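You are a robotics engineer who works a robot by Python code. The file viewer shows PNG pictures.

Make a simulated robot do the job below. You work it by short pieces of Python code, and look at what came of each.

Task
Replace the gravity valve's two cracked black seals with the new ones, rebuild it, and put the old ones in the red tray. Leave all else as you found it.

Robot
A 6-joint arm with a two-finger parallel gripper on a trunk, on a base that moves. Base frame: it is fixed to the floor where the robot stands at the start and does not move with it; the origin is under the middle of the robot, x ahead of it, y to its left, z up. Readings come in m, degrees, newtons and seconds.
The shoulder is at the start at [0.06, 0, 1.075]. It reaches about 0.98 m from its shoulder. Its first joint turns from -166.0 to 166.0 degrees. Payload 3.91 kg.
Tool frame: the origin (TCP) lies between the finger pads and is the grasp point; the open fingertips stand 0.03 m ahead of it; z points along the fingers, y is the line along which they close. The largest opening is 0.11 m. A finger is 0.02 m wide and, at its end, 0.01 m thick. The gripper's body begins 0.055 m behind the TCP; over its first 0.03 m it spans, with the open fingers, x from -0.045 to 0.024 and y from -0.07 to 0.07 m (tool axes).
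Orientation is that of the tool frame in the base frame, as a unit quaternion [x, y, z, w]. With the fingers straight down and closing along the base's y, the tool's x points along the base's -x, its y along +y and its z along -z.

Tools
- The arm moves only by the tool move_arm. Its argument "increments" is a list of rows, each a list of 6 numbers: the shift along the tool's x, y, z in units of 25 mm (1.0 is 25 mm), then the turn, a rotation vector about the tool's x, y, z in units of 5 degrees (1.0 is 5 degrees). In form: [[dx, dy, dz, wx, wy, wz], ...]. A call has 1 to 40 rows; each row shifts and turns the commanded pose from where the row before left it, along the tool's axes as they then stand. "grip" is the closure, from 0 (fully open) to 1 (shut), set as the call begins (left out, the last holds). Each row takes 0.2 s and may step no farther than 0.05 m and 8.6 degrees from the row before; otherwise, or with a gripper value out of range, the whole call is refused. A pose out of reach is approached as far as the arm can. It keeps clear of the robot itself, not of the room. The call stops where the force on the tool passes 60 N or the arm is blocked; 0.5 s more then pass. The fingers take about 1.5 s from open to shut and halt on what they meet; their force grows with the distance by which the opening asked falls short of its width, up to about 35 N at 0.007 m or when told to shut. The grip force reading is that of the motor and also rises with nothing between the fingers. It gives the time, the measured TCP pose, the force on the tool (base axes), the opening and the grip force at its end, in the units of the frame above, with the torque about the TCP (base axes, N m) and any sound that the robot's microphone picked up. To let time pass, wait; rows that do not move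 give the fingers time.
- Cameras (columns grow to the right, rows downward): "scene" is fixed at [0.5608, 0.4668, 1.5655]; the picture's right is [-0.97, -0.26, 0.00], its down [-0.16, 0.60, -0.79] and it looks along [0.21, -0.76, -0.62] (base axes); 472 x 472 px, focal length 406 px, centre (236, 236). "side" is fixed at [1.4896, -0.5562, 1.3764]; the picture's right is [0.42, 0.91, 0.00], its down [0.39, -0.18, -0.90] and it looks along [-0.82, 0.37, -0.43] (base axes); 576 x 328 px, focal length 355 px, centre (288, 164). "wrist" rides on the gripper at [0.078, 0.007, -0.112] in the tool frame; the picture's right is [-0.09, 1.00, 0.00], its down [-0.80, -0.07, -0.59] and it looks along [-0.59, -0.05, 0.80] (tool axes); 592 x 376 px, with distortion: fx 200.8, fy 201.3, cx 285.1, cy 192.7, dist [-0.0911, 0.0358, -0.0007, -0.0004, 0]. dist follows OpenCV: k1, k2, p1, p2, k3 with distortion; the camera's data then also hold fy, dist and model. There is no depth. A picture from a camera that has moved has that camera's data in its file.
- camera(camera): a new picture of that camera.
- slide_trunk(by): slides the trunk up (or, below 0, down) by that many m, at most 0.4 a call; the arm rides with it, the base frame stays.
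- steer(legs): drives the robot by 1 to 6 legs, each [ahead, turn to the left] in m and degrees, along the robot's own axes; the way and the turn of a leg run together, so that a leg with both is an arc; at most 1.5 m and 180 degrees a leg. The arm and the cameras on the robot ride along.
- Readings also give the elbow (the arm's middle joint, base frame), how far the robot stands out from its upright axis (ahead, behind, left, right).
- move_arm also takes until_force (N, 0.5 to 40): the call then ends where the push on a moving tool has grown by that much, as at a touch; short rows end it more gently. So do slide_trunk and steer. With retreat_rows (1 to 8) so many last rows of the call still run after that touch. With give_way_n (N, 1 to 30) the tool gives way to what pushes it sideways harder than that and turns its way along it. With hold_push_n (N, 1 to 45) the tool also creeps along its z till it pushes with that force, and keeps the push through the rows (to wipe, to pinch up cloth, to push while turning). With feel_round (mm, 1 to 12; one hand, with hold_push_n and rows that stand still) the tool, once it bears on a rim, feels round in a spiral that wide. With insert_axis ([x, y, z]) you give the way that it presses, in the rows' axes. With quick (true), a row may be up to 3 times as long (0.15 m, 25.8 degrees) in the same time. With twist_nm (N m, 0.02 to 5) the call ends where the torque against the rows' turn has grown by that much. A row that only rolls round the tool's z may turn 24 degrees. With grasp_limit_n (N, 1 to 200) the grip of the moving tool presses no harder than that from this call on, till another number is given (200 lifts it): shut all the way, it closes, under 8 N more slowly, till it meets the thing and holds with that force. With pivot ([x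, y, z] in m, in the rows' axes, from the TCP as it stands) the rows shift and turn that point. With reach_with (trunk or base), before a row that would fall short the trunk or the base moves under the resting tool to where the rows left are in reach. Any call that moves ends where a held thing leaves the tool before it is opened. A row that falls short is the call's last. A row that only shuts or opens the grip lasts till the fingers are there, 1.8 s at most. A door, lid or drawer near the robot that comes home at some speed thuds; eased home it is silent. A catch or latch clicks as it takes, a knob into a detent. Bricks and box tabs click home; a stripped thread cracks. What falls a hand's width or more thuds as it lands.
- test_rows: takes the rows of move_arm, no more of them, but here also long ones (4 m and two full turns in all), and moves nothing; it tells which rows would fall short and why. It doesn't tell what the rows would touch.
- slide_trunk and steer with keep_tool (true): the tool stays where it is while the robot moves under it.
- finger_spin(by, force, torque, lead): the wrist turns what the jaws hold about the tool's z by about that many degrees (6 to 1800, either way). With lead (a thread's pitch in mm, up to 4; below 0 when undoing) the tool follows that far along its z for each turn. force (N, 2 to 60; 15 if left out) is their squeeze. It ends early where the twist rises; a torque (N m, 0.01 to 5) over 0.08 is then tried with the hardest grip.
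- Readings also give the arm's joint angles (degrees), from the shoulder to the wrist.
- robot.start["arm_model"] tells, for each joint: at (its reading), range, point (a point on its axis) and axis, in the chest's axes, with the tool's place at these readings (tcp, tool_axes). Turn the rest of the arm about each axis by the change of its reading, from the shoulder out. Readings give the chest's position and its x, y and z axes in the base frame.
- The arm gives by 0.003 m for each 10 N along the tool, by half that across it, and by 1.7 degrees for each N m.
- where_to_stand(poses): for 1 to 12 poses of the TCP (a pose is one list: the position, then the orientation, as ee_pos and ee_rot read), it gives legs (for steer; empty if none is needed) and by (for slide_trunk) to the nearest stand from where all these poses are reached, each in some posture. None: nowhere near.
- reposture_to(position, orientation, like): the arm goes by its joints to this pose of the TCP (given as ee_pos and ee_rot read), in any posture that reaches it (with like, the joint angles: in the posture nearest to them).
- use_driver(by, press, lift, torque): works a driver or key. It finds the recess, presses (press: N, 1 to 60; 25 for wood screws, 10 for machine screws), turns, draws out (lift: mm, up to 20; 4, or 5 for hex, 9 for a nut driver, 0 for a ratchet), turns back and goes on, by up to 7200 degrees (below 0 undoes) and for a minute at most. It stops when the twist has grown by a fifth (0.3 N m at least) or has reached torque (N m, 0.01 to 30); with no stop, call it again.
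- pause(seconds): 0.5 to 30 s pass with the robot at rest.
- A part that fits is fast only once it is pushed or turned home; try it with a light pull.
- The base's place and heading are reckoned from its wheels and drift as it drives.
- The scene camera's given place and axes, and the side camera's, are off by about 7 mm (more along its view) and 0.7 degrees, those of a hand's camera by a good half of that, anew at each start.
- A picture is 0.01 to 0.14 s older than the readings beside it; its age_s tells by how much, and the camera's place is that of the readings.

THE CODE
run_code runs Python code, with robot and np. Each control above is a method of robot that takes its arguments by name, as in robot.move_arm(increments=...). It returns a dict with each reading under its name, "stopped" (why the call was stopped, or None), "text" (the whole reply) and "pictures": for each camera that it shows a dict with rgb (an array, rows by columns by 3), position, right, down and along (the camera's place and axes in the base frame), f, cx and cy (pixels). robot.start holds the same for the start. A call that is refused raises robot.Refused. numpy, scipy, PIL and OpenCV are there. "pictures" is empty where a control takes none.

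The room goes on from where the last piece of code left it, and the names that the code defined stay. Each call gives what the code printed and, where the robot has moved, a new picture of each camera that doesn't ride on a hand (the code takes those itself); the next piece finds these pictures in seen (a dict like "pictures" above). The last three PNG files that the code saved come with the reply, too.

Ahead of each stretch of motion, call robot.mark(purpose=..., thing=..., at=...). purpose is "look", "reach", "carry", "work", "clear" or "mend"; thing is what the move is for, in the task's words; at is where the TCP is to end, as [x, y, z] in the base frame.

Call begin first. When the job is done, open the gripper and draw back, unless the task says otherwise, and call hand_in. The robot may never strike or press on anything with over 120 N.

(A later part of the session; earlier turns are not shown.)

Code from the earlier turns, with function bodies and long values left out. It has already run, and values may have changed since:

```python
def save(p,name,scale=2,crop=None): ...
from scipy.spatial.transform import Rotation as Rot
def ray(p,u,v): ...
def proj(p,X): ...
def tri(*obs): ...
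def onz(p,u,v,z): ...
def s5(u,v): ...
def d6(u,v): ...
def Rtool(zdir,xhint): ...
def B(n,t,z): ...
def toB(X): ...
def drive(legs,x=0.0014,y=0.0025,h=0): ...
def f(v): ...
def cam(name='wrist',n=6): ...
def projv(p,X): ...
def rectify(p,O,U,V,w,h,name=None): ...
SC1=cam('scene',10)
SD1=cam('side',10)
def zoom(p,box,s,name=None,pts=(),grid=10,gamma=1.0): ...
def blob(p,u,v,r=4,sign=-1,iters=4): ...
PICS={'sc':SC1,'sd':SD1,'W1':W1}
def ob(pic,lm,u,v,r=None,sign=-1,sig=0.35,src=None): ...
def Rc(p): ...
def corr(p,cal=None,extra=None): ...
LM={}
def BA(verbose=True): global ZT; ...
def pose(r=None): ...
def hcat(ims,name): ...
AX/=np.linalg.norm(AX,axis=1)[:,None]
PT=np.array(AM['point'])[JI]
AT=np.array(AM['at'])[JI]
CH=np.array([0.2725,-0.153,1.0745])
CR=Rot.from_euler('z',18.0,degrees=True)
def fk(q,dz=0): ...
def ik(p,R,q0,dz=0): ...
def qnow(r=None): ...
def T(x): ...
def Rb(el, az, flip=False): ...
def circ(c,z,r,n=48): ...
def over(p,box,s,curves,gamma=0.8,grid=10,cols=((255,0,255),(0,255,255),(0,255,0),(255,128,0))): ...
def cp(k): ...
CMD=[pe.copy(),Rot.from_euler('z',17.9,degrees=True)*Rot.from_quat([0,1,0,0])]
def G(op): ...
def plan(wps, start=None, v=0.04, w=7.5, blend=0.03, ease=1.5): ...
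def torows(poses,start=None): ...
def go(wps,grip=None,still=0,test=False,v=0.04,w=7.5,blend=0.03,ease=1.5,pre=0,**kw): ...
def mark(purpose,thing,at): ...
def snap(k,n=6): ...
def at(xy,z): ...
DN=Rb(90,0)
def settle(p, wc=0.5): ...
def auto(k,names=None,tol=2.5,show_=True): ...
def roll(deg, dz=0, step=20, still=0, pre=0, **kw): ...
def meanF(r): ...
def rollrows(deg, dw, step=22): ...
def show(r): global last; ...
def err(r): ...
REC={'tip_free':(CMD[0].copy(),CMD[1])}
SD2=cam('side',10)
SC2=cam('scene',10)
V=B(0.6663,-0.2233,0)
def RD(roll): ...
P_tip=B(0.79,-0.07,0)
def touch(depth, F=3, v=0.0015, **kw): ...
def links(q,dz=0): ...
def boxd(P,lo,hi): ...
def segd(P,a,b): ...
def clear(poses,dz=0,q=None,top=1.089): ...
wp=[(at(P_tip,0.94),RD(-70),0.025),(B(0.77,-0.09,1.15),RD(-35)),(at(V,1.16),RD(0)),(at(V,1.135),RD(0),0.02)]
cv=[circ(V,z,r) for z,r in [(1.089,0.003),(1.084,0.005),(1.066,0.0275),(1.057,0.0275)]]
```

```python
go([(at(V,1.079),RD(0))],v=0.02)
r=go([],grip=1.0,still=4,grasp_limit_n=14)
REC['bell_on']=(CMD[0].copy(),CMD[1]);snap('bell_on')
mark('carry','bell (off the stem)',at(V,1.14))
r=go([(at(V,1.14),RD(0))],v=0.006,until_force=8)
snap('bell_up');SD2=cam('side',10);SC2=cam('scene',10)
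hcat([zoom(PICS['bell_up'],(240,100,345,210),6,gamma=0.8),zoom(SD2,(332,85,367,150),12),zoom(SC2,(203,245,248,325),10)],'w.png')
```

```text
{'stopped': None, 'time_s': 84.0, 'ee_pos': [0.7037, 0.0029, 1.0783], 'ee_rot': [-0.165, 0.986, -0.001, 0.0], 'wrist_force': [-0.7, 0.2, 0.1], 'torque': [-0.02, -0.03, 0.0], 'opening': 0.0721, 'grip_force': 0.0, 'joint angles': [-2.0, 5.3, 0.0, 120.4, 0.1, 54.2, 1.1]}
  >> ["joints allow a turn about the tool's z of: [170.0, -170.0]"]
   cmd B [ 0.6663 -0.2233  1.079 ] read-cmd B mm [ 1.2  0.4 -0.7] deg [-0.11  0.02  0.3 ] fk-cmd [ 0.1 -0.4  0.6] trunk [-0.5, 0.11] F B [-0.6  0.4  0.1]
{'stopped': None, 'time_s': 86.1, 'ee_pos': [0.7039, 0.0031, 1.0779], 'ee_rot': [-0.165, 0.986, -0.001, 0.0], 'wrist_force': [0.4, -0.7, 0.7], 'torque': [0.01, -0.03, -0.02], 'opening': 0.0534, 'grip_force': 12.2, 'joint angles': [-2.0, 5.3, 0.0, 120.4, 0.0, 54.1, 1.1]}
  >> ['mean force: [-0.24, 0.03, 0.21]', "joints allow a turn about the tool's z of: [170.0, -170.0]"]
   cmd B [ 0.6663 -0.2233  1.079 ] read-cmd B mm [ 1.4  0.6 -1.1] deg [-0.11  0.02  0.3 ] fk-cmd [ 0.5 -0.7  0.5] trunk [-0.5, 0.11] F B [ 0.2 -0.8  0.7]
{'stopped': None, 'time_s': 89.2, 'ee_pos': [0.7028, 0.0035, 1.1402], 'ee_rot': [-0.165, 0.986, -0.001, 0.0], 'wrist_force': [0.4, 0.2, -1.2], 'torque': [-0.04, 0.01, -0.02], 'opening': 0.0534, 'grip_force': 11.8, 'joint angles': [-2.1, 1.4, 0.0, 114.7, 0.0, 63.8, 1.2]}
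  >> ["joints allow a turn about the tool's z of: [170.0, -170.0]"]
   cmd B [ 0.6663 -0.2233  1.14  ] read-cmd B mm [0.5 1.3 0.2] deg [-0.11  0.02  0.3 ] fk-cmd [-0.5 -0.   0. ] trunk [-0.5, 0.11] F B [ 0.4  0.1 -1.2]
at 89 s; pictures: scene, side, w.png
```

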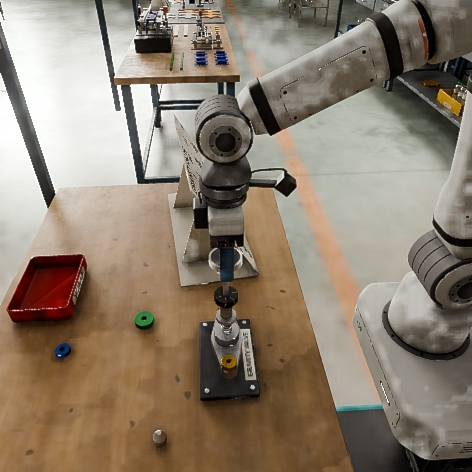

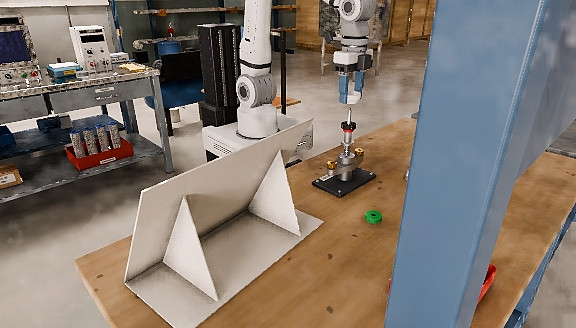

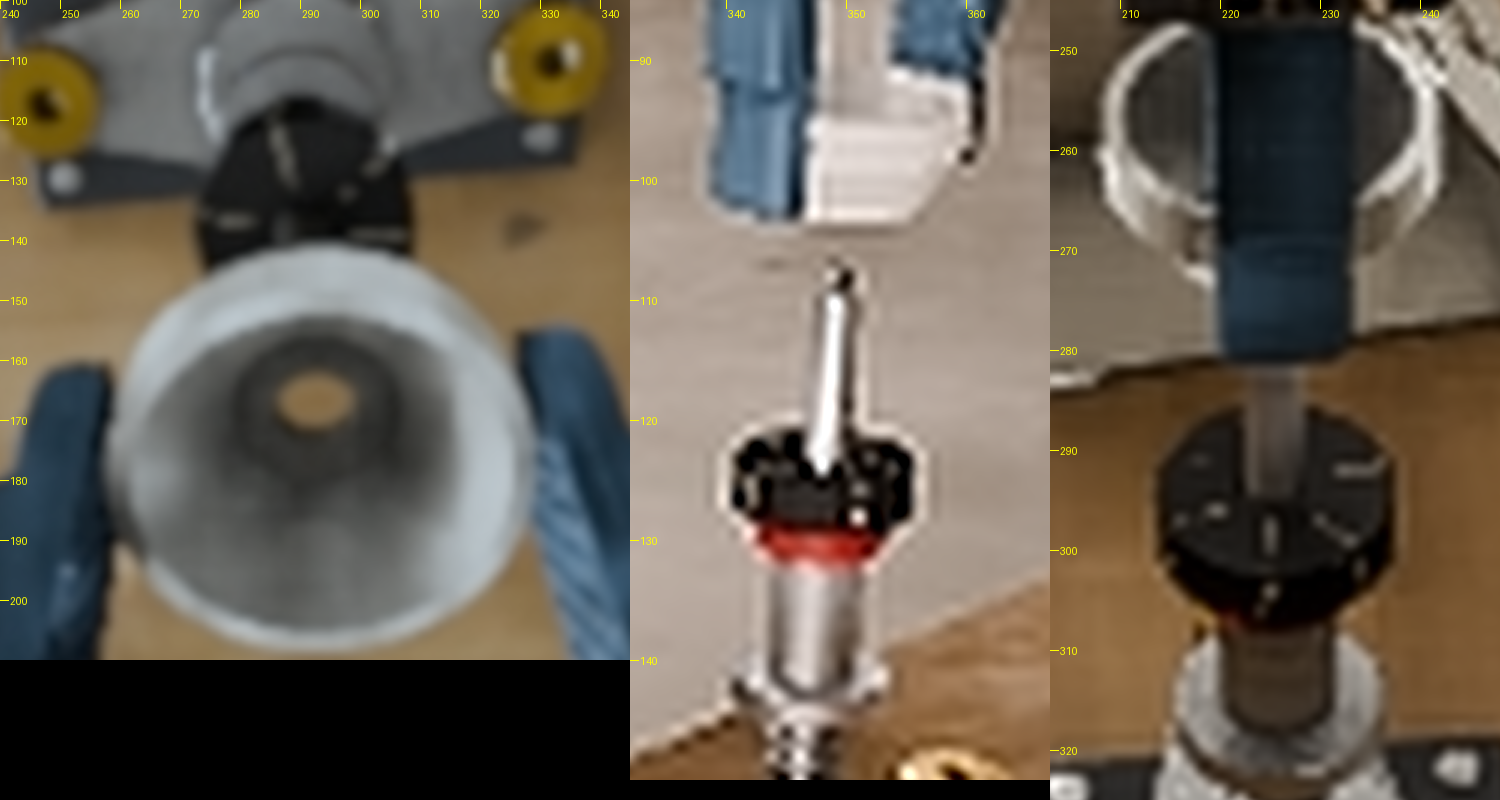

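```python
P_bell=B(0.79,0.025,0)
mark('carry','bell (to the bench)',at(P_bell,0.896))
go([(B(0.76,-0.03,1.15),RD(0)),(at(P_bell,0.95),RD(0)),(at(P_bell,0.903),RD(0),0.018)],blend=0.06)
r=touch(0.014)
REC['bell_bench']=(CMD[0].copy(),CMD[1]);snap('bell_bench')
VERB=False
mark('clear','bell',at(P_bell,0.95))
go([],grip=G(0.070),still=1)
mark('reach','large cracked seal',at(V,1.06))
wp=[(at(P_bell,0.95),RD(0),0.025),(B(0.75,-0.05,1.15),RD(0)),(at(V,1.16),RD(0)),(at(V,1.125),RD(0),0.02)]
VERB=True
go(wp,blend=0.05)
snap('W9');settle(PICS['W9']);auto('W9')
cv=[circ(V,z,r) for z,r in [(1.089,0.003),(1.084,0.005),(1.042,0.0205),(1.030,0.0205)]]
hcat([over(cp('W9'),(255,100,330,180),9,cv),over(corr(cam('side',8)),(332,100,367,150),14,cv+[circ(V,1.021,0.015),circ(V,0.985,0.019)])],'w.png')
```

```text
{'stopped': None, 'time_s': 92.6, 'ee_pos': [0.7382, 0.2775, 0.9025], 'ee_rot': [-0.165, 0.986, -0.001, 0.0], 'wrist_force': [-0.5, 0.3, 0.4], 'torque': [0.0, 0.01, 0.0], 'opening': 0.0534, 'grip_force': 12.5, 'joint angles': [-27.1, 41.9, 0.0, 94.0, 0.0, 43.9, 26.2]}
  >> ["joints allow a turn about the tool's z of: [140.0, -190.0]"]
   cmd B [0.79  0.025 0.903] read-cmd B mm [-1.8  1.2 -0.5] deg [-0.11  0.02  0.3 ] fk-cmd [-0.9  0.2  0.1] trunk [-0.5, 0.11] F B [-0.4  0.4  0.4]
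{'stopped': "stopped in row 9: the force on the tool changed by as much as was asked; the commanded pose now lies on the row's line, as far along as the tool got", 'time_s': 94.9, 'ee_pos': [0.7397, 0.2779, 0.8936], 'ee_rot': [-0.165, 0.986, -0.001, 0.0], 'wrist_force': [-0.6, -0.2, 0.5], 'torque': [-0.05, -0.03, 0.02], 'opening': 0.0534, 'grip_force': 12.4, 'joint angles': [-27.2, 42.7, 0.0, 94.1, -0.1, 43.1, 26.3]}
  >> ["joints allow a turn about the tool's z of: [140.0, -190.0]", "stopped in row 9: the force on the tool changed by as much as was asked; the commanded pose now lies on the row's line, as far along as the tool got"]
   cmd B [0.79  0.025 0.889] read-cmd B mm [-0.3  1.1  4.6] deg [-0.11  0.02  0.3 ] fk-cmd [-1.6  0.7  5.4] trunk [-0.5, 0.11] F B [-0.6  0.   0.5]
   !! STOPPED: CMD reset to reading
   touch at z 0.894
{'stopped': None, 'time_s': 99.1, 'ee_pos': [0.703, 0.0008, 1.1255], 'ee_rot': [-0.165, 0.986, -0.001, 0.0], 'wrist_force': [-0.6, 0.0, 0.0], 'torque': [0.01, -0.01, -0.05], 'opening': 0.0705, 'grip_force': 0.0, 'joint angles': [-2.0, 2.2, 0.0, 116.2, 0.0, 61.5, 1.0]}
  >> ["joints allow a turn about the tool's z of: [170.0, -170.0]"]
   cmd B [ 0.6663 -0.2233  1.125 ] read-cmd B mm [-0.2 -1.3  0.5] deg [-0.11  0.02  0.3 ] fk-cmd [-0.4 -0.7  0.5] trunk [-0.5, 0.11] F B [-0.6  0.2  0. ]
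   cam-cmd mm [-1.2 -1.6 -0.4] [-0.09 -0.06  0.2 ]
W9 [('k1', np.float64(-0.1), np.float64(-0.2), 37), ('k3', np.float64(0.2), np.float64(-0.2), 29), ('k4', np.float64(0.0), np.float64(-0.1), 36), ('k7', np.float64(-0.2), np.float64(-0.2), 30), ('k9', np.float64(-0.2), np.float64(-0.1), 24), ('k10', np.float64(0.1), np.float64(-0.1), 24), ('k15', np.float64(-0.5), np.float64(-0.1), 11), ('sBR', np.float64(-0.1), np.float64(-0.2), 74), ('sFR', np.float64(-0.3), np.float64(-0.1), 101), ('sBL', np.float64(-0.3), np.float64(-0.2), 79), ('sFL', np.float64(0.2), np.float64(-0.1), 89)]
at 99 s; pictures: scene, side, w.png
```

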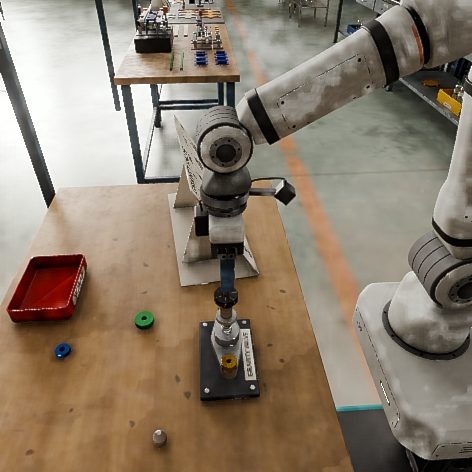

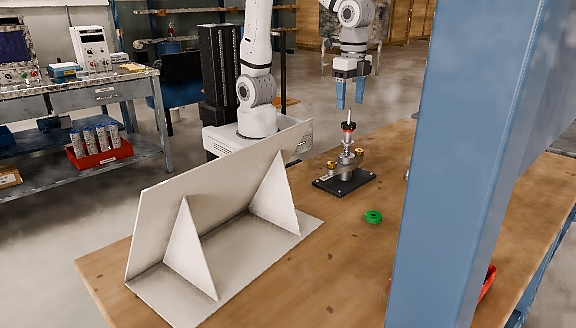

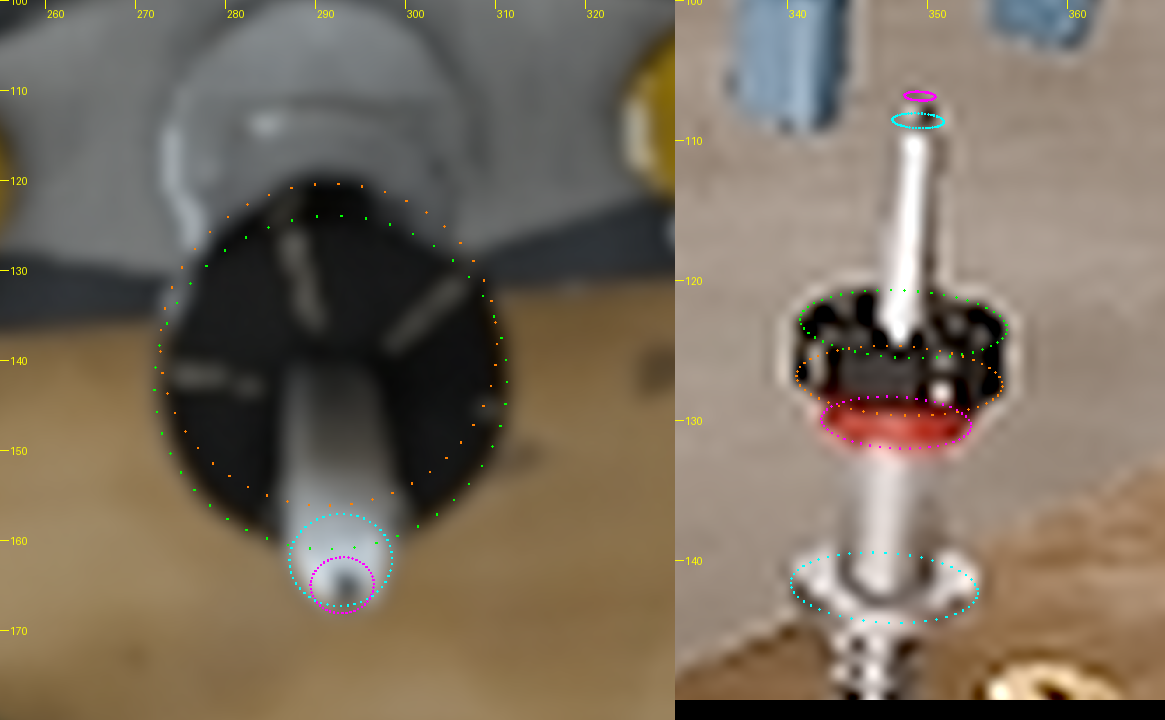

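```python
go([(at(V,1.062),RD(0))],v=0.02,grip=G(0.058))
r=go([],grip=1.0,still=3,grasp_limit_n=12)
REC['seal_on']=(CMD[0].copy(),CMD[1]);snap('seal_on')
mark('carry','large cracked seal (off the stem)',at(V,1.135))
r=go([(at(V,1.135),RD(0))],v=0.006,until_force=10)
snap('seal_up');SD2=cam('side',10);SC2=cam('scene',10)
hcat([zoom(PICS['seal_up'],(250,110,335,200),7,gamma=0.7),zoom(SD2,(332,85,367,150),11),zoom(SC2,(203,265,248,335),10)],'w.png')
sc=corr(SC1);sd=corr(SD1)
zoom(SC1,(0,240,100,335),10,'s.png',gamma=0.7)
for z in (0.885,0.89,0.895): print(z,[toB(onz(sc,u,v,z)) for u,v in[(6,310),(68,307),(83.5,253.5),(31,256)]])
print([toB(onz(sc,u,v,0.858)) for u,v in[(12,322),(70,318.5),(86.5,266),(36,269)]])
```

```text
{'stopped': None, 'time_s': 100.5, 'ee_pos': [0.7028, 0.0019, 1.0647], 'ee_rot': [-0.165, 0.986, -0.001, -0.001], 'wrist_force': [0.7, -0.1, 0.4], 'torque': [-0.02, -0.03, -0.01], 'opening': 0.0588, 'grip_force': 0.1, 'joint angles': [-2.0, 6.5, 0.0, 121.9, 0.0, 51.5, 1.1]}
  >> ["joints allow a turn about the tool's z of: [170.0, -170.0]"]
   cmd B [ 0.6663 -0.2233  1.062 ] read-cmd B mm [ 0.  -0.2  2.7] deg [-0.09  0.13  0.3 ] fk-cmd [-0.7 -0.7  1. ] trunk [-0.5, 0.11] F B [ 0.6 -0.3  0.4]
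{'stopped': None, 'time_s': 102.6, 'ee_pos': [0.703, 0.0023, 1.0649], 'ee_rot': [-0.165, 0.986, -0.001, -0.001], 'wrist_force': [0.5, -0.5, 0.5], 'torque': [-0.02, 0.0, -0.03], 'opening': 0.0415, 'grip_force': 9.9, 'joint angles': [-2.1, 6.6, 0.0, 121.8, 0.0, 51.6, 1.1]}
  >> ['mean force: [0.07, 0.04, 0.26]', "joints allow a turn about the tool's z of: [170.0, -170.0]"]
   cmd B [ 0.6663 -0.2233  1.062 ] read-cmd B mm [0.3 0.1 2.9] deg [-0.09  0.13  0.3 ] fk-cmd [-0.4 -0.   0.8] trunk [-0.5, 0.11] F B [ 0.3 -0.6  0.5]
{'stopped': None, 'time_s': 106.2, 'ee_pos': [0.7019, 0.0026, 1.1353], 'ee_rot': [-0.165, 0.986, -0.001, -0.001], 'wrist_force': [-0.3, -1.0, -0.7], 'torque': [0.0, -0.01, -0.01], 'opening': 0.0415, 'grip_force': 10.3, 'joint angles': [-2.1, 1.7, 0.0, 115.0, 0.0, 63.3, 1.2]}
  >> ["joints allow a turn about the tool's z of: [170.0, -170.0]"]
   cmd B [ 0.6663 -0.2233  1.135 ] read-cmd B mm [-0.6  0.7  0.3] deg [-0.09  0.13  0.3 ] fk-cmd [-0.2  0.   1.1] trunk [-0.5, 0.11] F B [-0.6 -0.9 -0.7]
0.885 [array([ 1.1354, -0.3605,  0.885 ]), array([ 1.004 , -0.3591,  0.885 ]), array([ 1.0088, -0.5382,  0.885 ]), array([ 1.1376, -0.5383,  0.885 ])]
0.89 [array([ 1.1321, -0.3559,  0.89  ]), array([ 1.0016, -0.3544,  0.89  ]), array([ 1.0064, -0.5322,  0.89  ]), array([ 1.1343, -0.5324,  0.89  ])]
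0.895 [array([ 1.1287, -0.3512,  0.895 ]), array([ 0.9993, -0.3498,  0.895 ]), array([ 1.004 , -0.5262,  0.895 ]), array([ 1.1309, -0.5264,  0.895 ])]
[array([ 1.1279, -0.3493,  0.858 ]), array([ 1.0042, -0.3497,  0.858 ]), array([ 1.0037, -0.5207,  0.858 ]), array([ 1.1276, -0.5189,  0.858 ])]
at 106 s; pictures: scene, side, w.png, s.png
```

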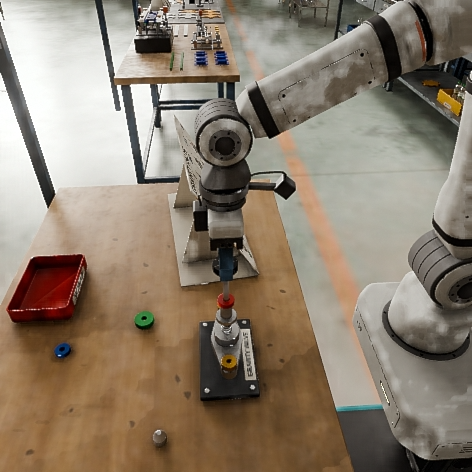

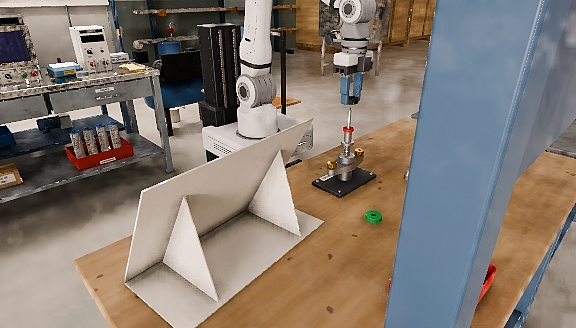

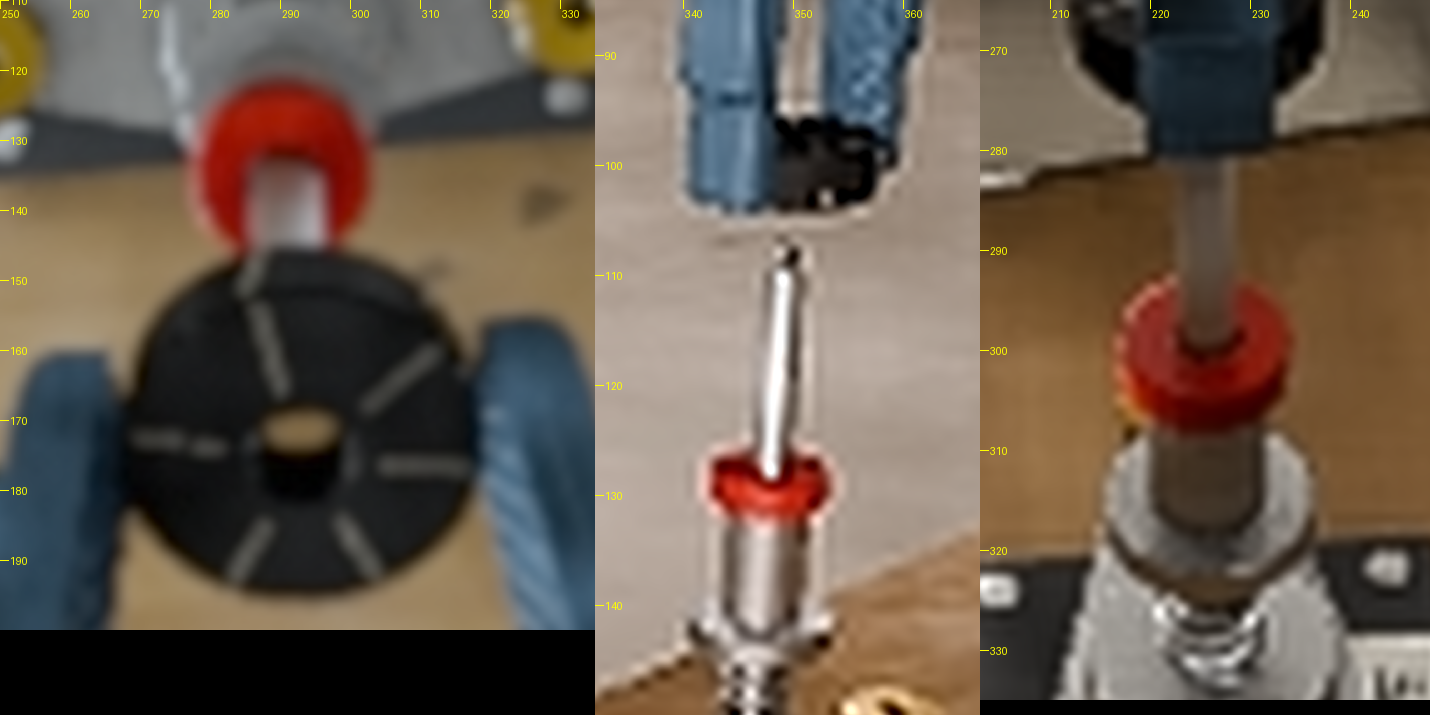

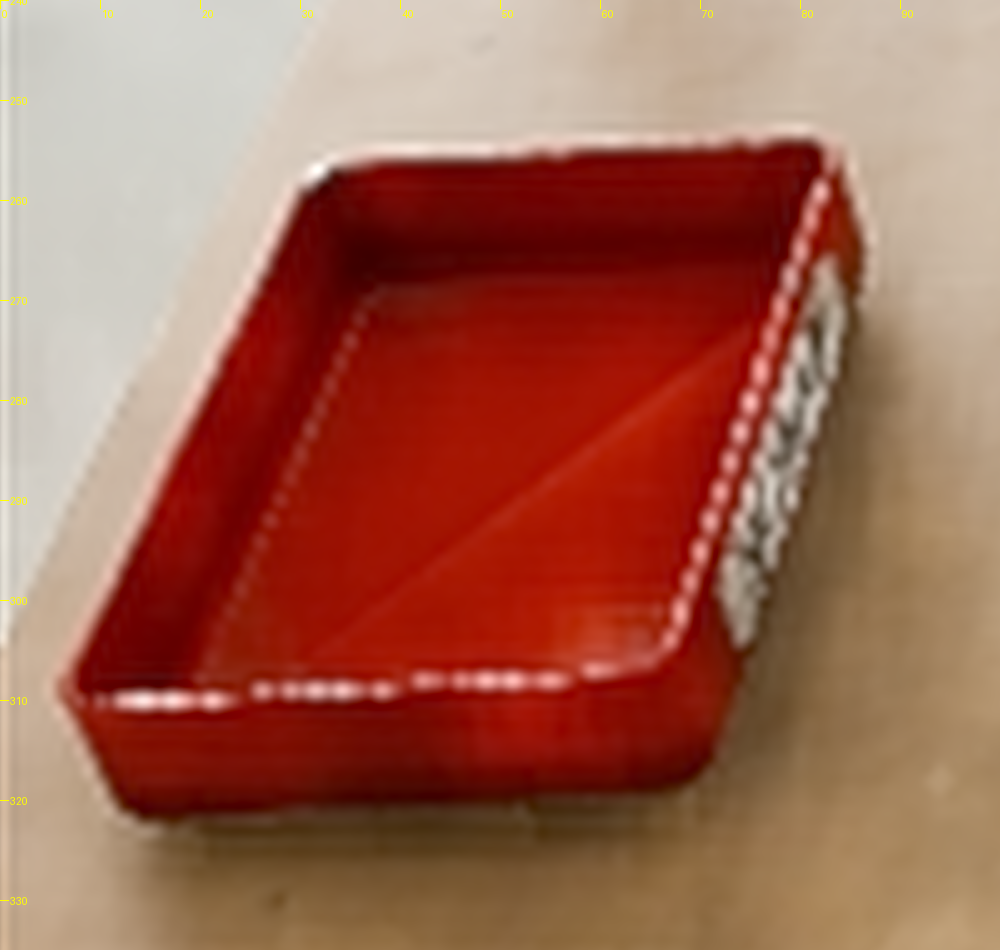

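```python
sTL=tri((sc,190.5,191),(sd,313.5,117.5))[0];sTR=tri((sc,174,114),(sd,141,191))[0];sBL=onz(sc,258.5,273,0.86);sBB=LM['signB']
print(toB(sTL),toB(sTR),toB(sBL))
SIGN=np.array([sTL+(sTR-sTL)*s for s in np.linspace(0,1,20)]+[sTL+(sBL-sTL)*s for s in np.linspace(0,1,20)]+[sTL+(sBB-sTL)*s+(sTR-sTL)*0.15 for s in np.linspace(0,1,10)])
def clear(poses,dz=0,q=None,top=1.089):
    q=qnow() if q is None else q;stem=np.array([at(V,z) for z in np.linspace(0.92,top,35)]);m={};ms=(9,'');qs=[];emax=0
    for p,R in poses:
        q,e=ik(p,R,q,dz);qs.append(q);emax=max(emax,e);L=links(q,dz)
        for ob_,X in(('stem',stem),('sign',SIGN)):
            P=R.inv().apply(X-p)
            d={'upper':segd(X,L[0],L[1])-0.06,'fore':segd(X,L[2],L[3])-0.055,'wrist':segd(P,np.array([0,0,-0.21]),np.array([0,0,-0.14]))-0.04,
               'body':boxd(P,[-0.024,-0.07,-0.12],[0.024,0.07,-0.055]),'box':boxd(P,[-0.045,-0.02,-0.125],[-0.024,0.02,-0.06]),'cam':boxd(P,[0.03,-0.03,-0.15],[0.105,0.04,-0.1])}
            for k in d:
                if ob_=='stem': m[k]=min(m.get(k,9),d[k]-0.006)
                else: ms=min(ms,(d[k],k))
    qs=np.array(qs);print('  n',len(poses),'stem mm',{k:int(v*1000) for k,v in m.items()},'sign',int(ms[0]*1000),ms[1],'ikerr',emax,'qmin',qs.min(0),'qmax',qs.max(0),'dq',np.abs(np.diff(qs,axis=0)).max(0) if len(qs)>1 else '')
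    return q
RT=Rb(62,-30)
def tcp(c,R,d=0.026): return np.array(c)-R.apply([0,0,d])
drop1=tcp(B(1.062,-0.44,0.882),RT)
wp=[(B(0.78,-0.25,1.135),Rb(84,-6)),(drop1+B(-0.01,0.005,0.08),RT),(drop1+[0,0,0.008],RT,0.018)]
clear(plan(wp,blend=0.06));go(wp,blend=0.06,test=True)
```

```text
[ 0.7233 -0.4336  1.1214] [ 0.7726 -0.8482  1.1193] [ 0.5728 -0.4602  0.86  ]
  n 17 stem mm {'upper': 100, 'fore': 125, 'wrist': 140, 'body': 94, 'box': 107, 'cam': 102} sign 68 fore ikerr 0 qmin [ -2.   3.  56. -14.  36.   2.] qmax [ 12.  62. 113.  -0.  63.  27.] dq [2. 5. 6. 2. 3. 3.]
17 every row is in reach
at 106 s; pictures: scene, side
```

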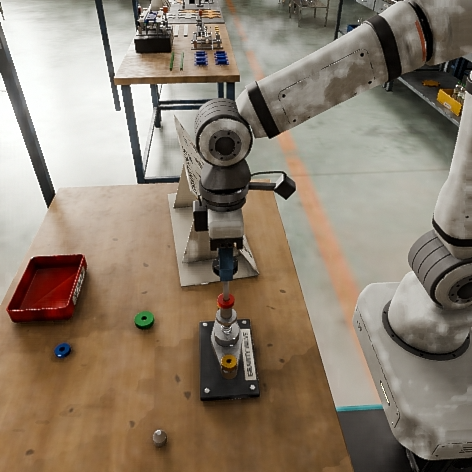

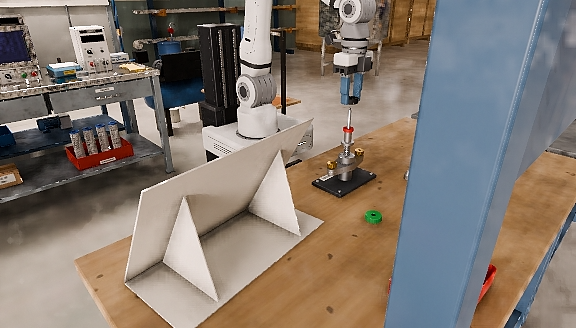

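```python
mark('carry','large cracked seal (into the red tray)',drop1)
go(wp,blend=0.06)
snap('W10');settle(PICS['W10']);zoom(PICS['W10'],(0,0,592,260),2.4,'w.png',grid=40,gamma=0.8)
```

```text
{'stopped': None, 'time_s': 110.1, 'ee_pos': [1.1353, -0.073, 0.9139], 'ee_rot': [0.091, 0.966, -0.025, 0.242], 'wrist_force': [0.4, 0.0, 0.3], 'torque': [0.01, 0.01, -0.01], 'opening': 0.0415, 'grip_force': 10.2, 'joint angles': [11.6, 61.6, 0.0, 55.9, -14.0, 36.3, 26.8]}
  >> ["joints allow a turn about the tool's z of: [140.0, -200.0]"]
   cmd B [ 1.0514 -0.4339  0.913 ] read-cmd B mm [0.5 0.8 0.9] deg [-0.29 -0.01  0.48] fk-cmd [0.5 0.2 1.1] trunk [-0.5, 0.11] F B [ 0.4 -0.1  0.3]
   cam-cmd mm [0.2 0.9 0.1] [-0.19 -0.09  0.24]
at 110 s; pictures: scene, side, w.png
```

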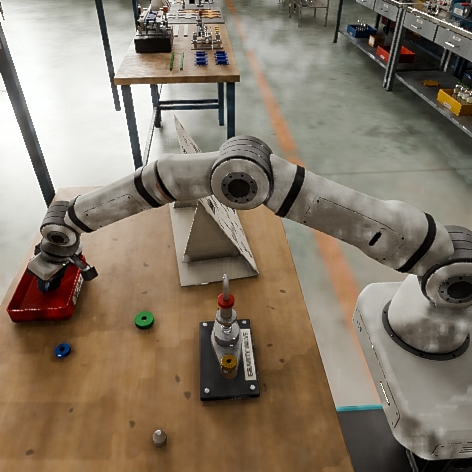

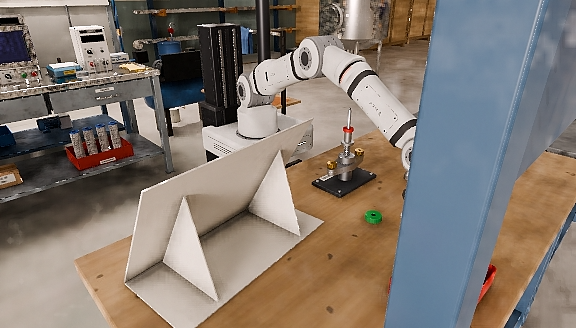

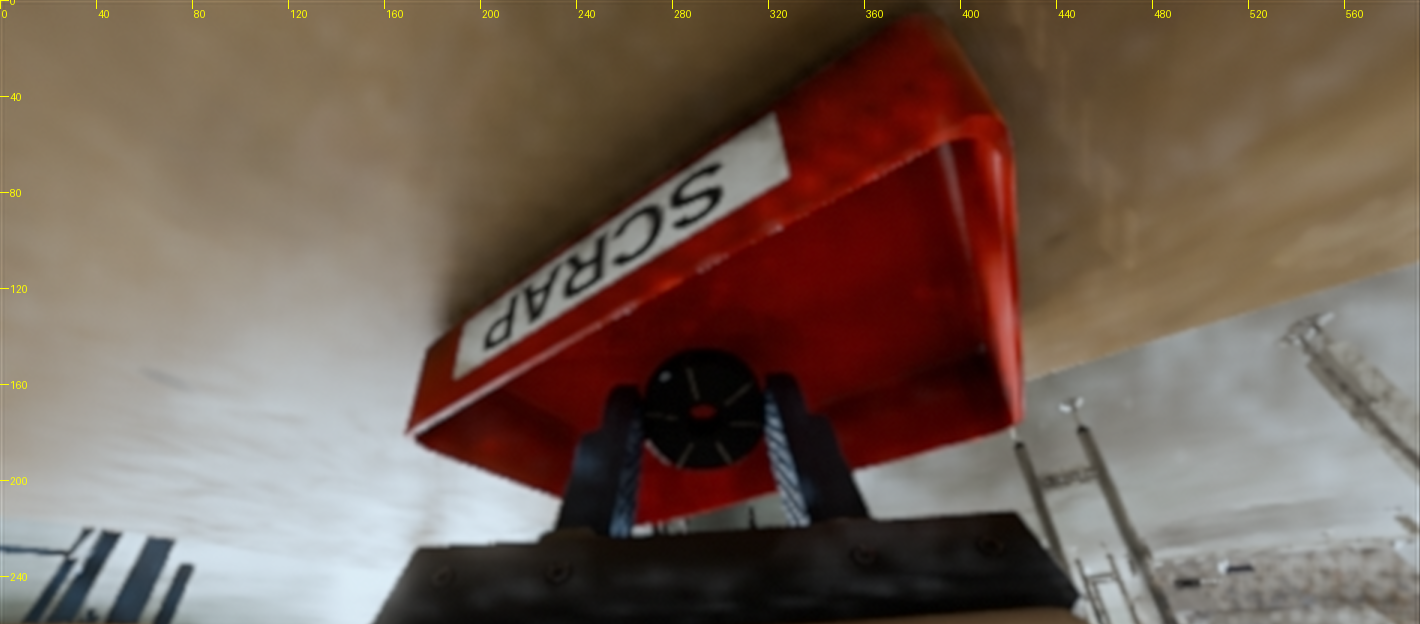

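```python
r=touch(0.016,F=2,v=0.003)
REC['drop1']=(CMD[0].copy(),CMD[1])
mark('clear','large cracked seal',drop1+[0,0,0.08])
VERB=False;go([],grip=G(0.054),still=1);VERB=True
mark('reach','red ring',at(V,1.0525))
wp=[(drop1+B(-0.015,0.008,0.08),RT,0.025),(B(0.80,-0.25,1.145),Rb(84,-6)),(at(V,1.15),RD(0)),(at(V,1.125),RD(0),0.02)]
go(wp,blend=0.05)
snap('W11');settle(PICS['W11']);auto('W11')
cv=[circ(V,z,r) for z,r in [(1.089,0.003),(1.084,0.0055),(1.030,0.015),(1.021,0.015)]]
hcat([over(cp('W11'),(255,100,330,180),9,cv),zoom(cam('scene',6),(0,240,100,335),7,gamma=0.7)],'w.png')
```

```text
{'stopped': "stopped in row 6: the force on the tool changed by as much as was asked; the commanded pose now lies on the row's line, as far along as the tool got", 'time_s': 111.9, 'ee_pos': [1.1349, -0.0729, 0.9003], 'ee_rot': [0.092, 0.966, -0.025, 0.242], 'wrist_force': [0.2, 0.1, 0.6], 'torque': [-0.01, 0.01, 0.0], 'opening': 0.0415, 'grip_force': 9.9, 'joint angles': [11.6, 62.5, 0.0, 56.2, -14.4, 35.1, 27.3]}
  >> ["joints allow a turn about the tool's z of: [140.0, -200.0]", "stopped in row 6: the force on the tool changed by as much as was asked; the commanded pose now lies on the row's line, as far along as the tool got"]
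   cmd B [ 1.0514 -0.4339  0.897 ] read-cmd B mm [0.2 1.  3.3] deg [-0.26 -0.02  0.37] fk-cmd [0.1 0.3 4. ] trunk [-0.5, 0.11] F B [0.2 0.  0.6]
   !! STOPPED: CMD reset to reading
   touch at z 0.9006
{'stopped': None, 'time_s': 116.5, 'ee_pos': [0.702, 0.0024, 1.1252], 'ee_rot': [-0.162, 0.987, 0.0, 0.0], 'wrist_force': [0.1, -0.1, 0.1], 'torque': [0.02, -0.01, 0.01], 'opening': 0.0544, 'grip_force': 0.1, 'joint angles': [-2.1, 2.2, 0.0, 116.3, -0.1, 61.5, 1.4]}
  >> ["joints allow a turn about the tool's z of: [170.0, -170.0]"]
   cmd B [ 0.6663 -0.2233  1.125 ] read-cmd B mm [-0.6  0.5  0.2] deg [ 0.    0.   -0.06] fk-cmd [-1.  -0.3 -0.1] trunk [-0.5, 0.11] F B [ 0.1 -0.1  0.1]
   cam-cmd mm [-1.5 -0.  -0.7] [-0.2  -0.04  0.04]
W11 [('k1', np.float64(-0.0), np.float64(-0.3), 36), ('k3', np.float64(0.3), np.float64(-0.1), 30), ('k4', np.float64(0.0), np.float64(-0.1), 38), ('k6', np.float64(-0.0), np.float64(-0.1), 29), ('k7', np.float64(-0.0), np.float64(-0.2), 31), ('k9', np.float64(0.1), np.float64(0.1), 24), ('k10', np.float64(0.4), np.float64(0.1), 22), ('k11', np.float64(0.3), np.float64(-0.5), 10), ('sBR', np.float64(-0.3), np.float64(-0.2), 73), ('sFR', np.float64(-0.4), np.float64(-0.0), 106), ('sBL', np.float64(0.3), np.float64(-0.5), 66), ('sFL', np.float64(0.2), np.float64(-0.0), 93)]
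at 116 s; pictures: scene, side, w.png
```

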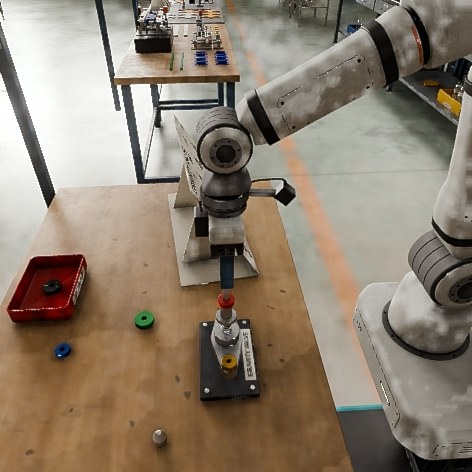

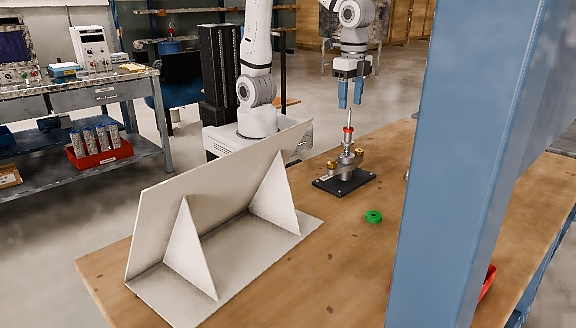

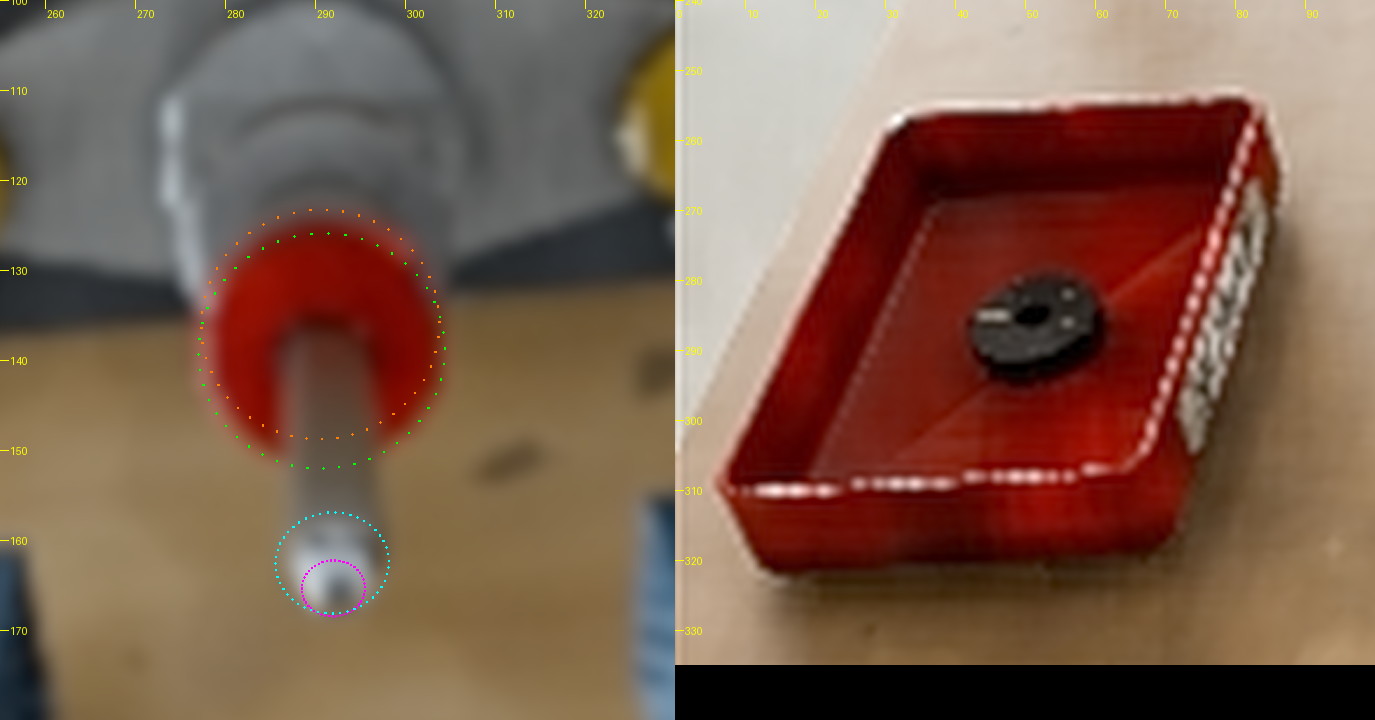

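```python
go([(at(V,1.0535),RD(0))],v=0.02,grip=G(0.046))
r=go([],grip=1.0,still=3,grasp_limit_n=12)
REC['red_on']=(CMD[0].copy(),CMD[1]);snap('red_on')
P_red=B(0.725,-0.025,0)
mark('carry','red ring (off the stem, to the bench)',at(P_red,0.892))
r=go([(at(V,1.135),RD(0))],v=0.006,until_force=8)
snap('red_up');SD2=cam('side',10);SC2=cam('scene',10)
hcat([zoom(PICS['red_up'],(250,110,335,200),7,gamma=0.7),zoom(SD2,(332,85,367,160),10),zoom(SC2,(203,265,248,345),9)],'w.png')
```

```text
{'stopped': None, 'time_s': 118.3, 'ee_pos': [0.7033, 0.0026, 1.0544], 'ee_rot': [-0.167, 0.986, -0.001, -0.001], 'wrist_force': [0.6, -0.6, -0.4], 'torque': [-0.03, 0.0, 0.04], 'opening': 0.0483, 'grip_force': 0.1, 'joint angles': [-2.1, 7.4, 0.0, 122.4, -0.1, 50.3, 1.0]}
  >> ["joints allow a turn about the tool's z of: [170.0, -170.0]"]
   cmd B [ 0.6663 -0.2233  1.0535] read-cmd B mm [0.7 0.3 0.9] deg [-0.09  0.13  0.53] fk-cmd [-0.2 -0.3  0.4] trunk [-0.5, 0.11] F B [ 0.4 -0.8 -0.4]
{'stopped': None, 'time_s': 120.5, 'ee_pos': [0.7031, 0.0024, 1.0544], 'ee_rot': [-0.167, 0.986, -0.001, -0.001], 'wrist_force': [0.3, -0.1, 0.4], 'torque': [-0.01, 0.01, 0.02], 'opening': 0.0295, 'grip_force': 9.6, 'joint angles': [-2.1, 7.4, 0.0, 122.4, -0.1, 50.4, 1.0]}
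  >> ['mean force: [-0.02, 0.05, -0.13]', "joints allow a turn about the tool's z of: [170.0, -170.0]"]
   cmd B [ 0.6663 -0.2233  1.0535] read-cmd B mm [0.5 0.2 0.9] deg [-0.09  0.13  0.53] fk-cmd [-0.6 -0.3  0.4] trunk [-0.5, 0.11] F B [ 0.3 -0.2  0.4]
{'stopped': None, 'time_s': 124.5, 'ee_pos': [0.703, 0.0031, 1.1359], 'ee_rot': [-0.167, 0.986, -0.001, -0.001], 'wrist_force': [-0.2, 0.2, -0.4], 'torque': [-0.03, -0.02, 0.03], 'opening': 0.0295, 'grip_force': 9.7, 'joint angles': [-2.2, 1.8, 0.0, 114.9, -0.1, 63.5, 1.0]}
  >> ["joints allow a turn about the tool's z of: [170.0, -170.0]"]
   cmd B [ 0.6663 -0.2233  1.135 ] read-cmd B mm [0.6 0.8 0.9] deg [-0.09  0.13  0.53] fk-cmd [-0.2  0.4  1. ] trunk [-0.5, 0.11] F B [-0.1  0.3 -0.4]
at 125 s; pictures: scene, side, w.png
```

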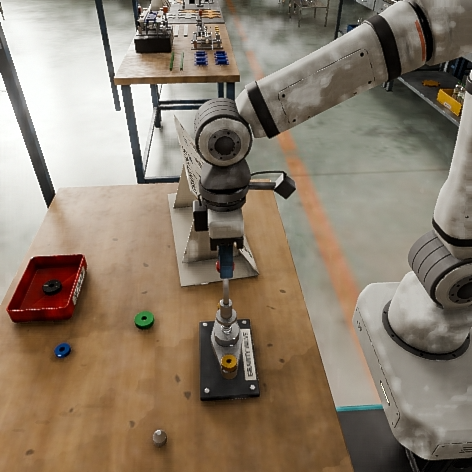

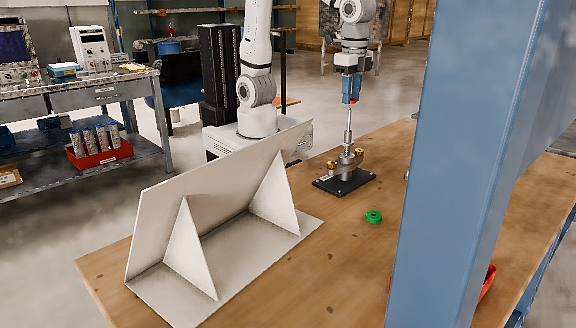

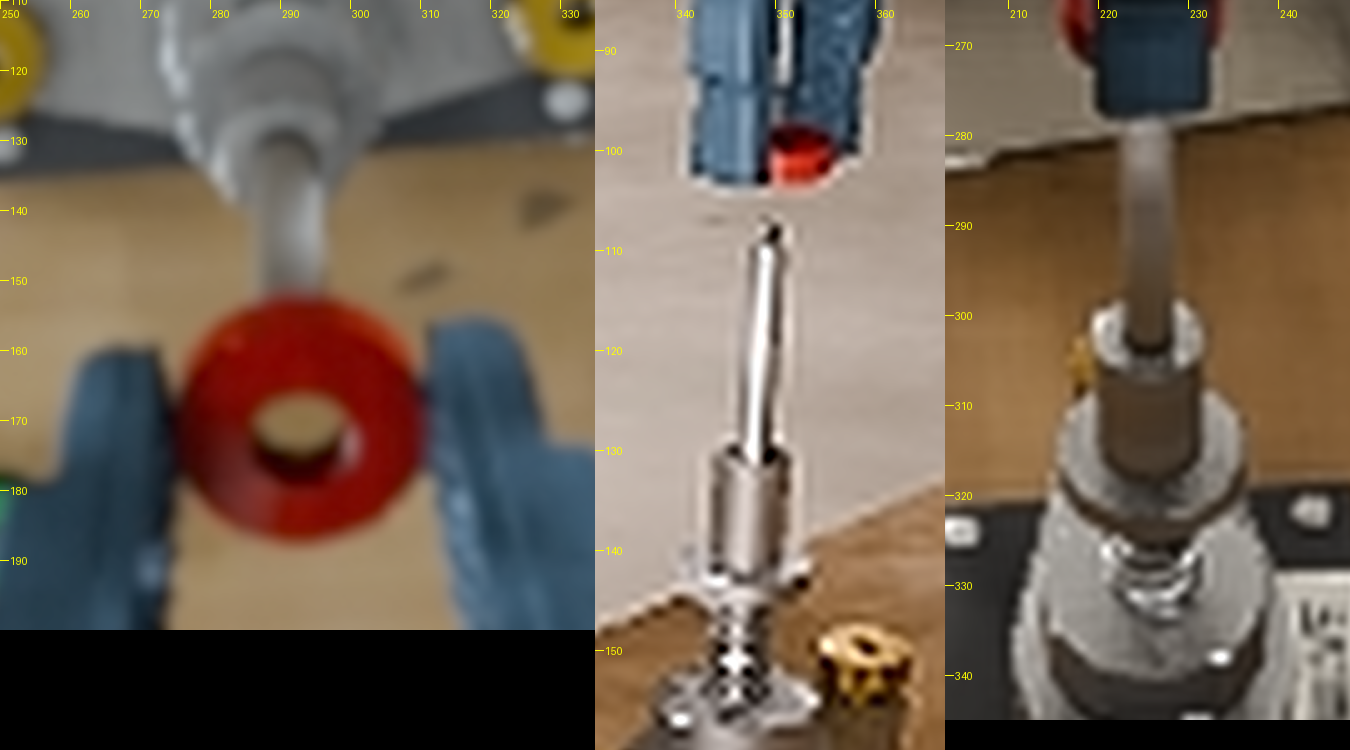

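```python
go([(B(0.71,-0.07,1.14),RD(0)),(at(P_red,0.95),RD(0)),(at(P_red,0.897),RD(0),0.018)],blend=0.06)
r=touch(0.014,F=2.5)
REC['red_bench']=(CMD[0].copy(),CMD[1]);snap('red_bench')
VERB=False
mark('clear','red ring',at(P_red,0.94))
go([],grip=G(0.042),still=1)
mark('reach','sleeve',at(V,1.039))
wp=[(at(P_red,0.94),RD(0),0.025),(B(0.705,-0.08,1.15),RD(0)),(at(V,1.155),RD(0)),(at(V,1.125),RD(0),0.02)]
VERB=True
go(wp,blend=0.05)
snap('W12');settle(PICS['W12']);auto('W12')
cv=[circ(V,z,r) for z,r in [(1.088,0.002),(1.082,0.005),(1.021,0.0105),(0.987,0.0105),(0.987,0.019),(0.981,0.019),(0.945,0.009),(0.945,0.023)]]
hcat([over(cp('W12'),(265,100,320,175),9,cv),over(corr(cam('side',8)),(332,100,362,165),13,cv),over(corr(cam('scene',8)),(205,280,245,350),12,cv)],'w.png')
```

```text
{'stopped': None, 'time_s': 127.7, 'ee_pos': [0.6925, 0.2077, 0.897], 'ee_rot': [-0.167, 0.986, -0.001, -0.001], 'wrist_force': [-0.1, 0.3, 0.3], 'torque': [0.02, -0.01, -0.04], 'opening': 0.0295, 'grip_force': 10.3, 'joint angles': [-25.3, 34.4, 0.0, 110.6, 0.0, 35.3, 24.1]}
  >> ["joints allow a turn about the tool's z of: [140.0, -190.0]"]
   cmd B [ 0.725 -0.025  0.897] read-cmd B mm [-2.5 -0.3  0. ] deg [-0.09  0.13  0.53] fk-cmd [-2.  -0.2  0.3] trunk [-0.5, 0.11] F B [0.  0.3 0.3]
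{'stopped': "stopped in row 7: the force on the tool changed by as much as was asked; the commanded pose now lies on the row's line, as far along as the tool got", 'time_s': 129.7, 'ee_pos': [0.6927, 0.2085, 0.8908], 'ee_rot': [-0.167, 0.986, -0.001, -0.001], 'wrist_force': [0.5, 0.2, 1.0], 'torque': [-0.01, 0.03, 0.02], 'opening': 0.0295, 'grip_force': 10.3, 'joint angles': [-25.3, 35.1, 0.0, 110.7, 0.0, 34.4, 24.1]}
  >> ["joints allow a turn about the tool's z of: [140.0, -190.0]", "stopped in row 7: the force on the tool changed by as much as was asked; the commanded pose now lies on the row's line, as far along as the tool got"]
   cmd B [ 0.725 -0.025  0.883] read-cmd B mm [-2.   0.4  7.8] deg [-0.09  0.13  0.53] fk-cmd [-1.8 -0.1  7.7] trunk [-0.5, 0.11] F B [0.5 0.  1. ]
   !! STOPPED: CMD reset to reading
   touch at z 0.8907
{'stopped': None, 'time_s': 133.8, 'ee_pos': [0.7021, 0.0029, 1.1239], 'ee_rot': [-0.168, 0.986, -0.001, -0.002], 'wrist_force': [0.5, 0.4, 0.2], 'torque': [0.0, -0.02, -0.02], 'opening': 0.0422, 'grip_force': 0.0, 'joint angles': [-2.2, 2.4, 0.0, 116.0, -0.1, 61.8, 1.0]}
  >> ["joints allow a turn about the tool's z of: [170.0, -170.0]"]
   cmd B [ 0.6663 -0.2233  1.125 ] read-cmd B mm [-0.3  0.9 -1.1] deg [-0.08  0.24  0.64] fk-cmd [-0.1  0.4  0.3] trunk [-0.5, 0.11] F B [0.6 0.2 0.2]
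   cam-cmd mm [-1.7  1.  -0.1] [-0.16  0.14  0.54]
W12 [('k1', np.float64(-0.1), np.float64(-0.3), 35), ('k3', np.float64(0.1), np.float64(0.1), 30), ('k4', np.float64(0.0), np.float64(0.2), 37), ('k6', np.float64(-0.5), np.float64(0.2), 33), ('k7', np.float64(-0.5), np.float64(-0.0), 30), ('k9', np.float64(-0.6), np.float64(0.0), 24), ('k10', np.float64(-0.3), np.float64(0.0), 23), ('sBR', np.float64(-0.3), np.float64(0.1), 100), ('sFR', np.float64(-0.4), np.float64(-0.1), 104), ('sBL', np.float64(0.1), np.float64(0.0), 71), ('sFL', np.float64(-0.3), np.float64(0.3), 99)]
at 134 s; pictures: scene, side, w.png
```

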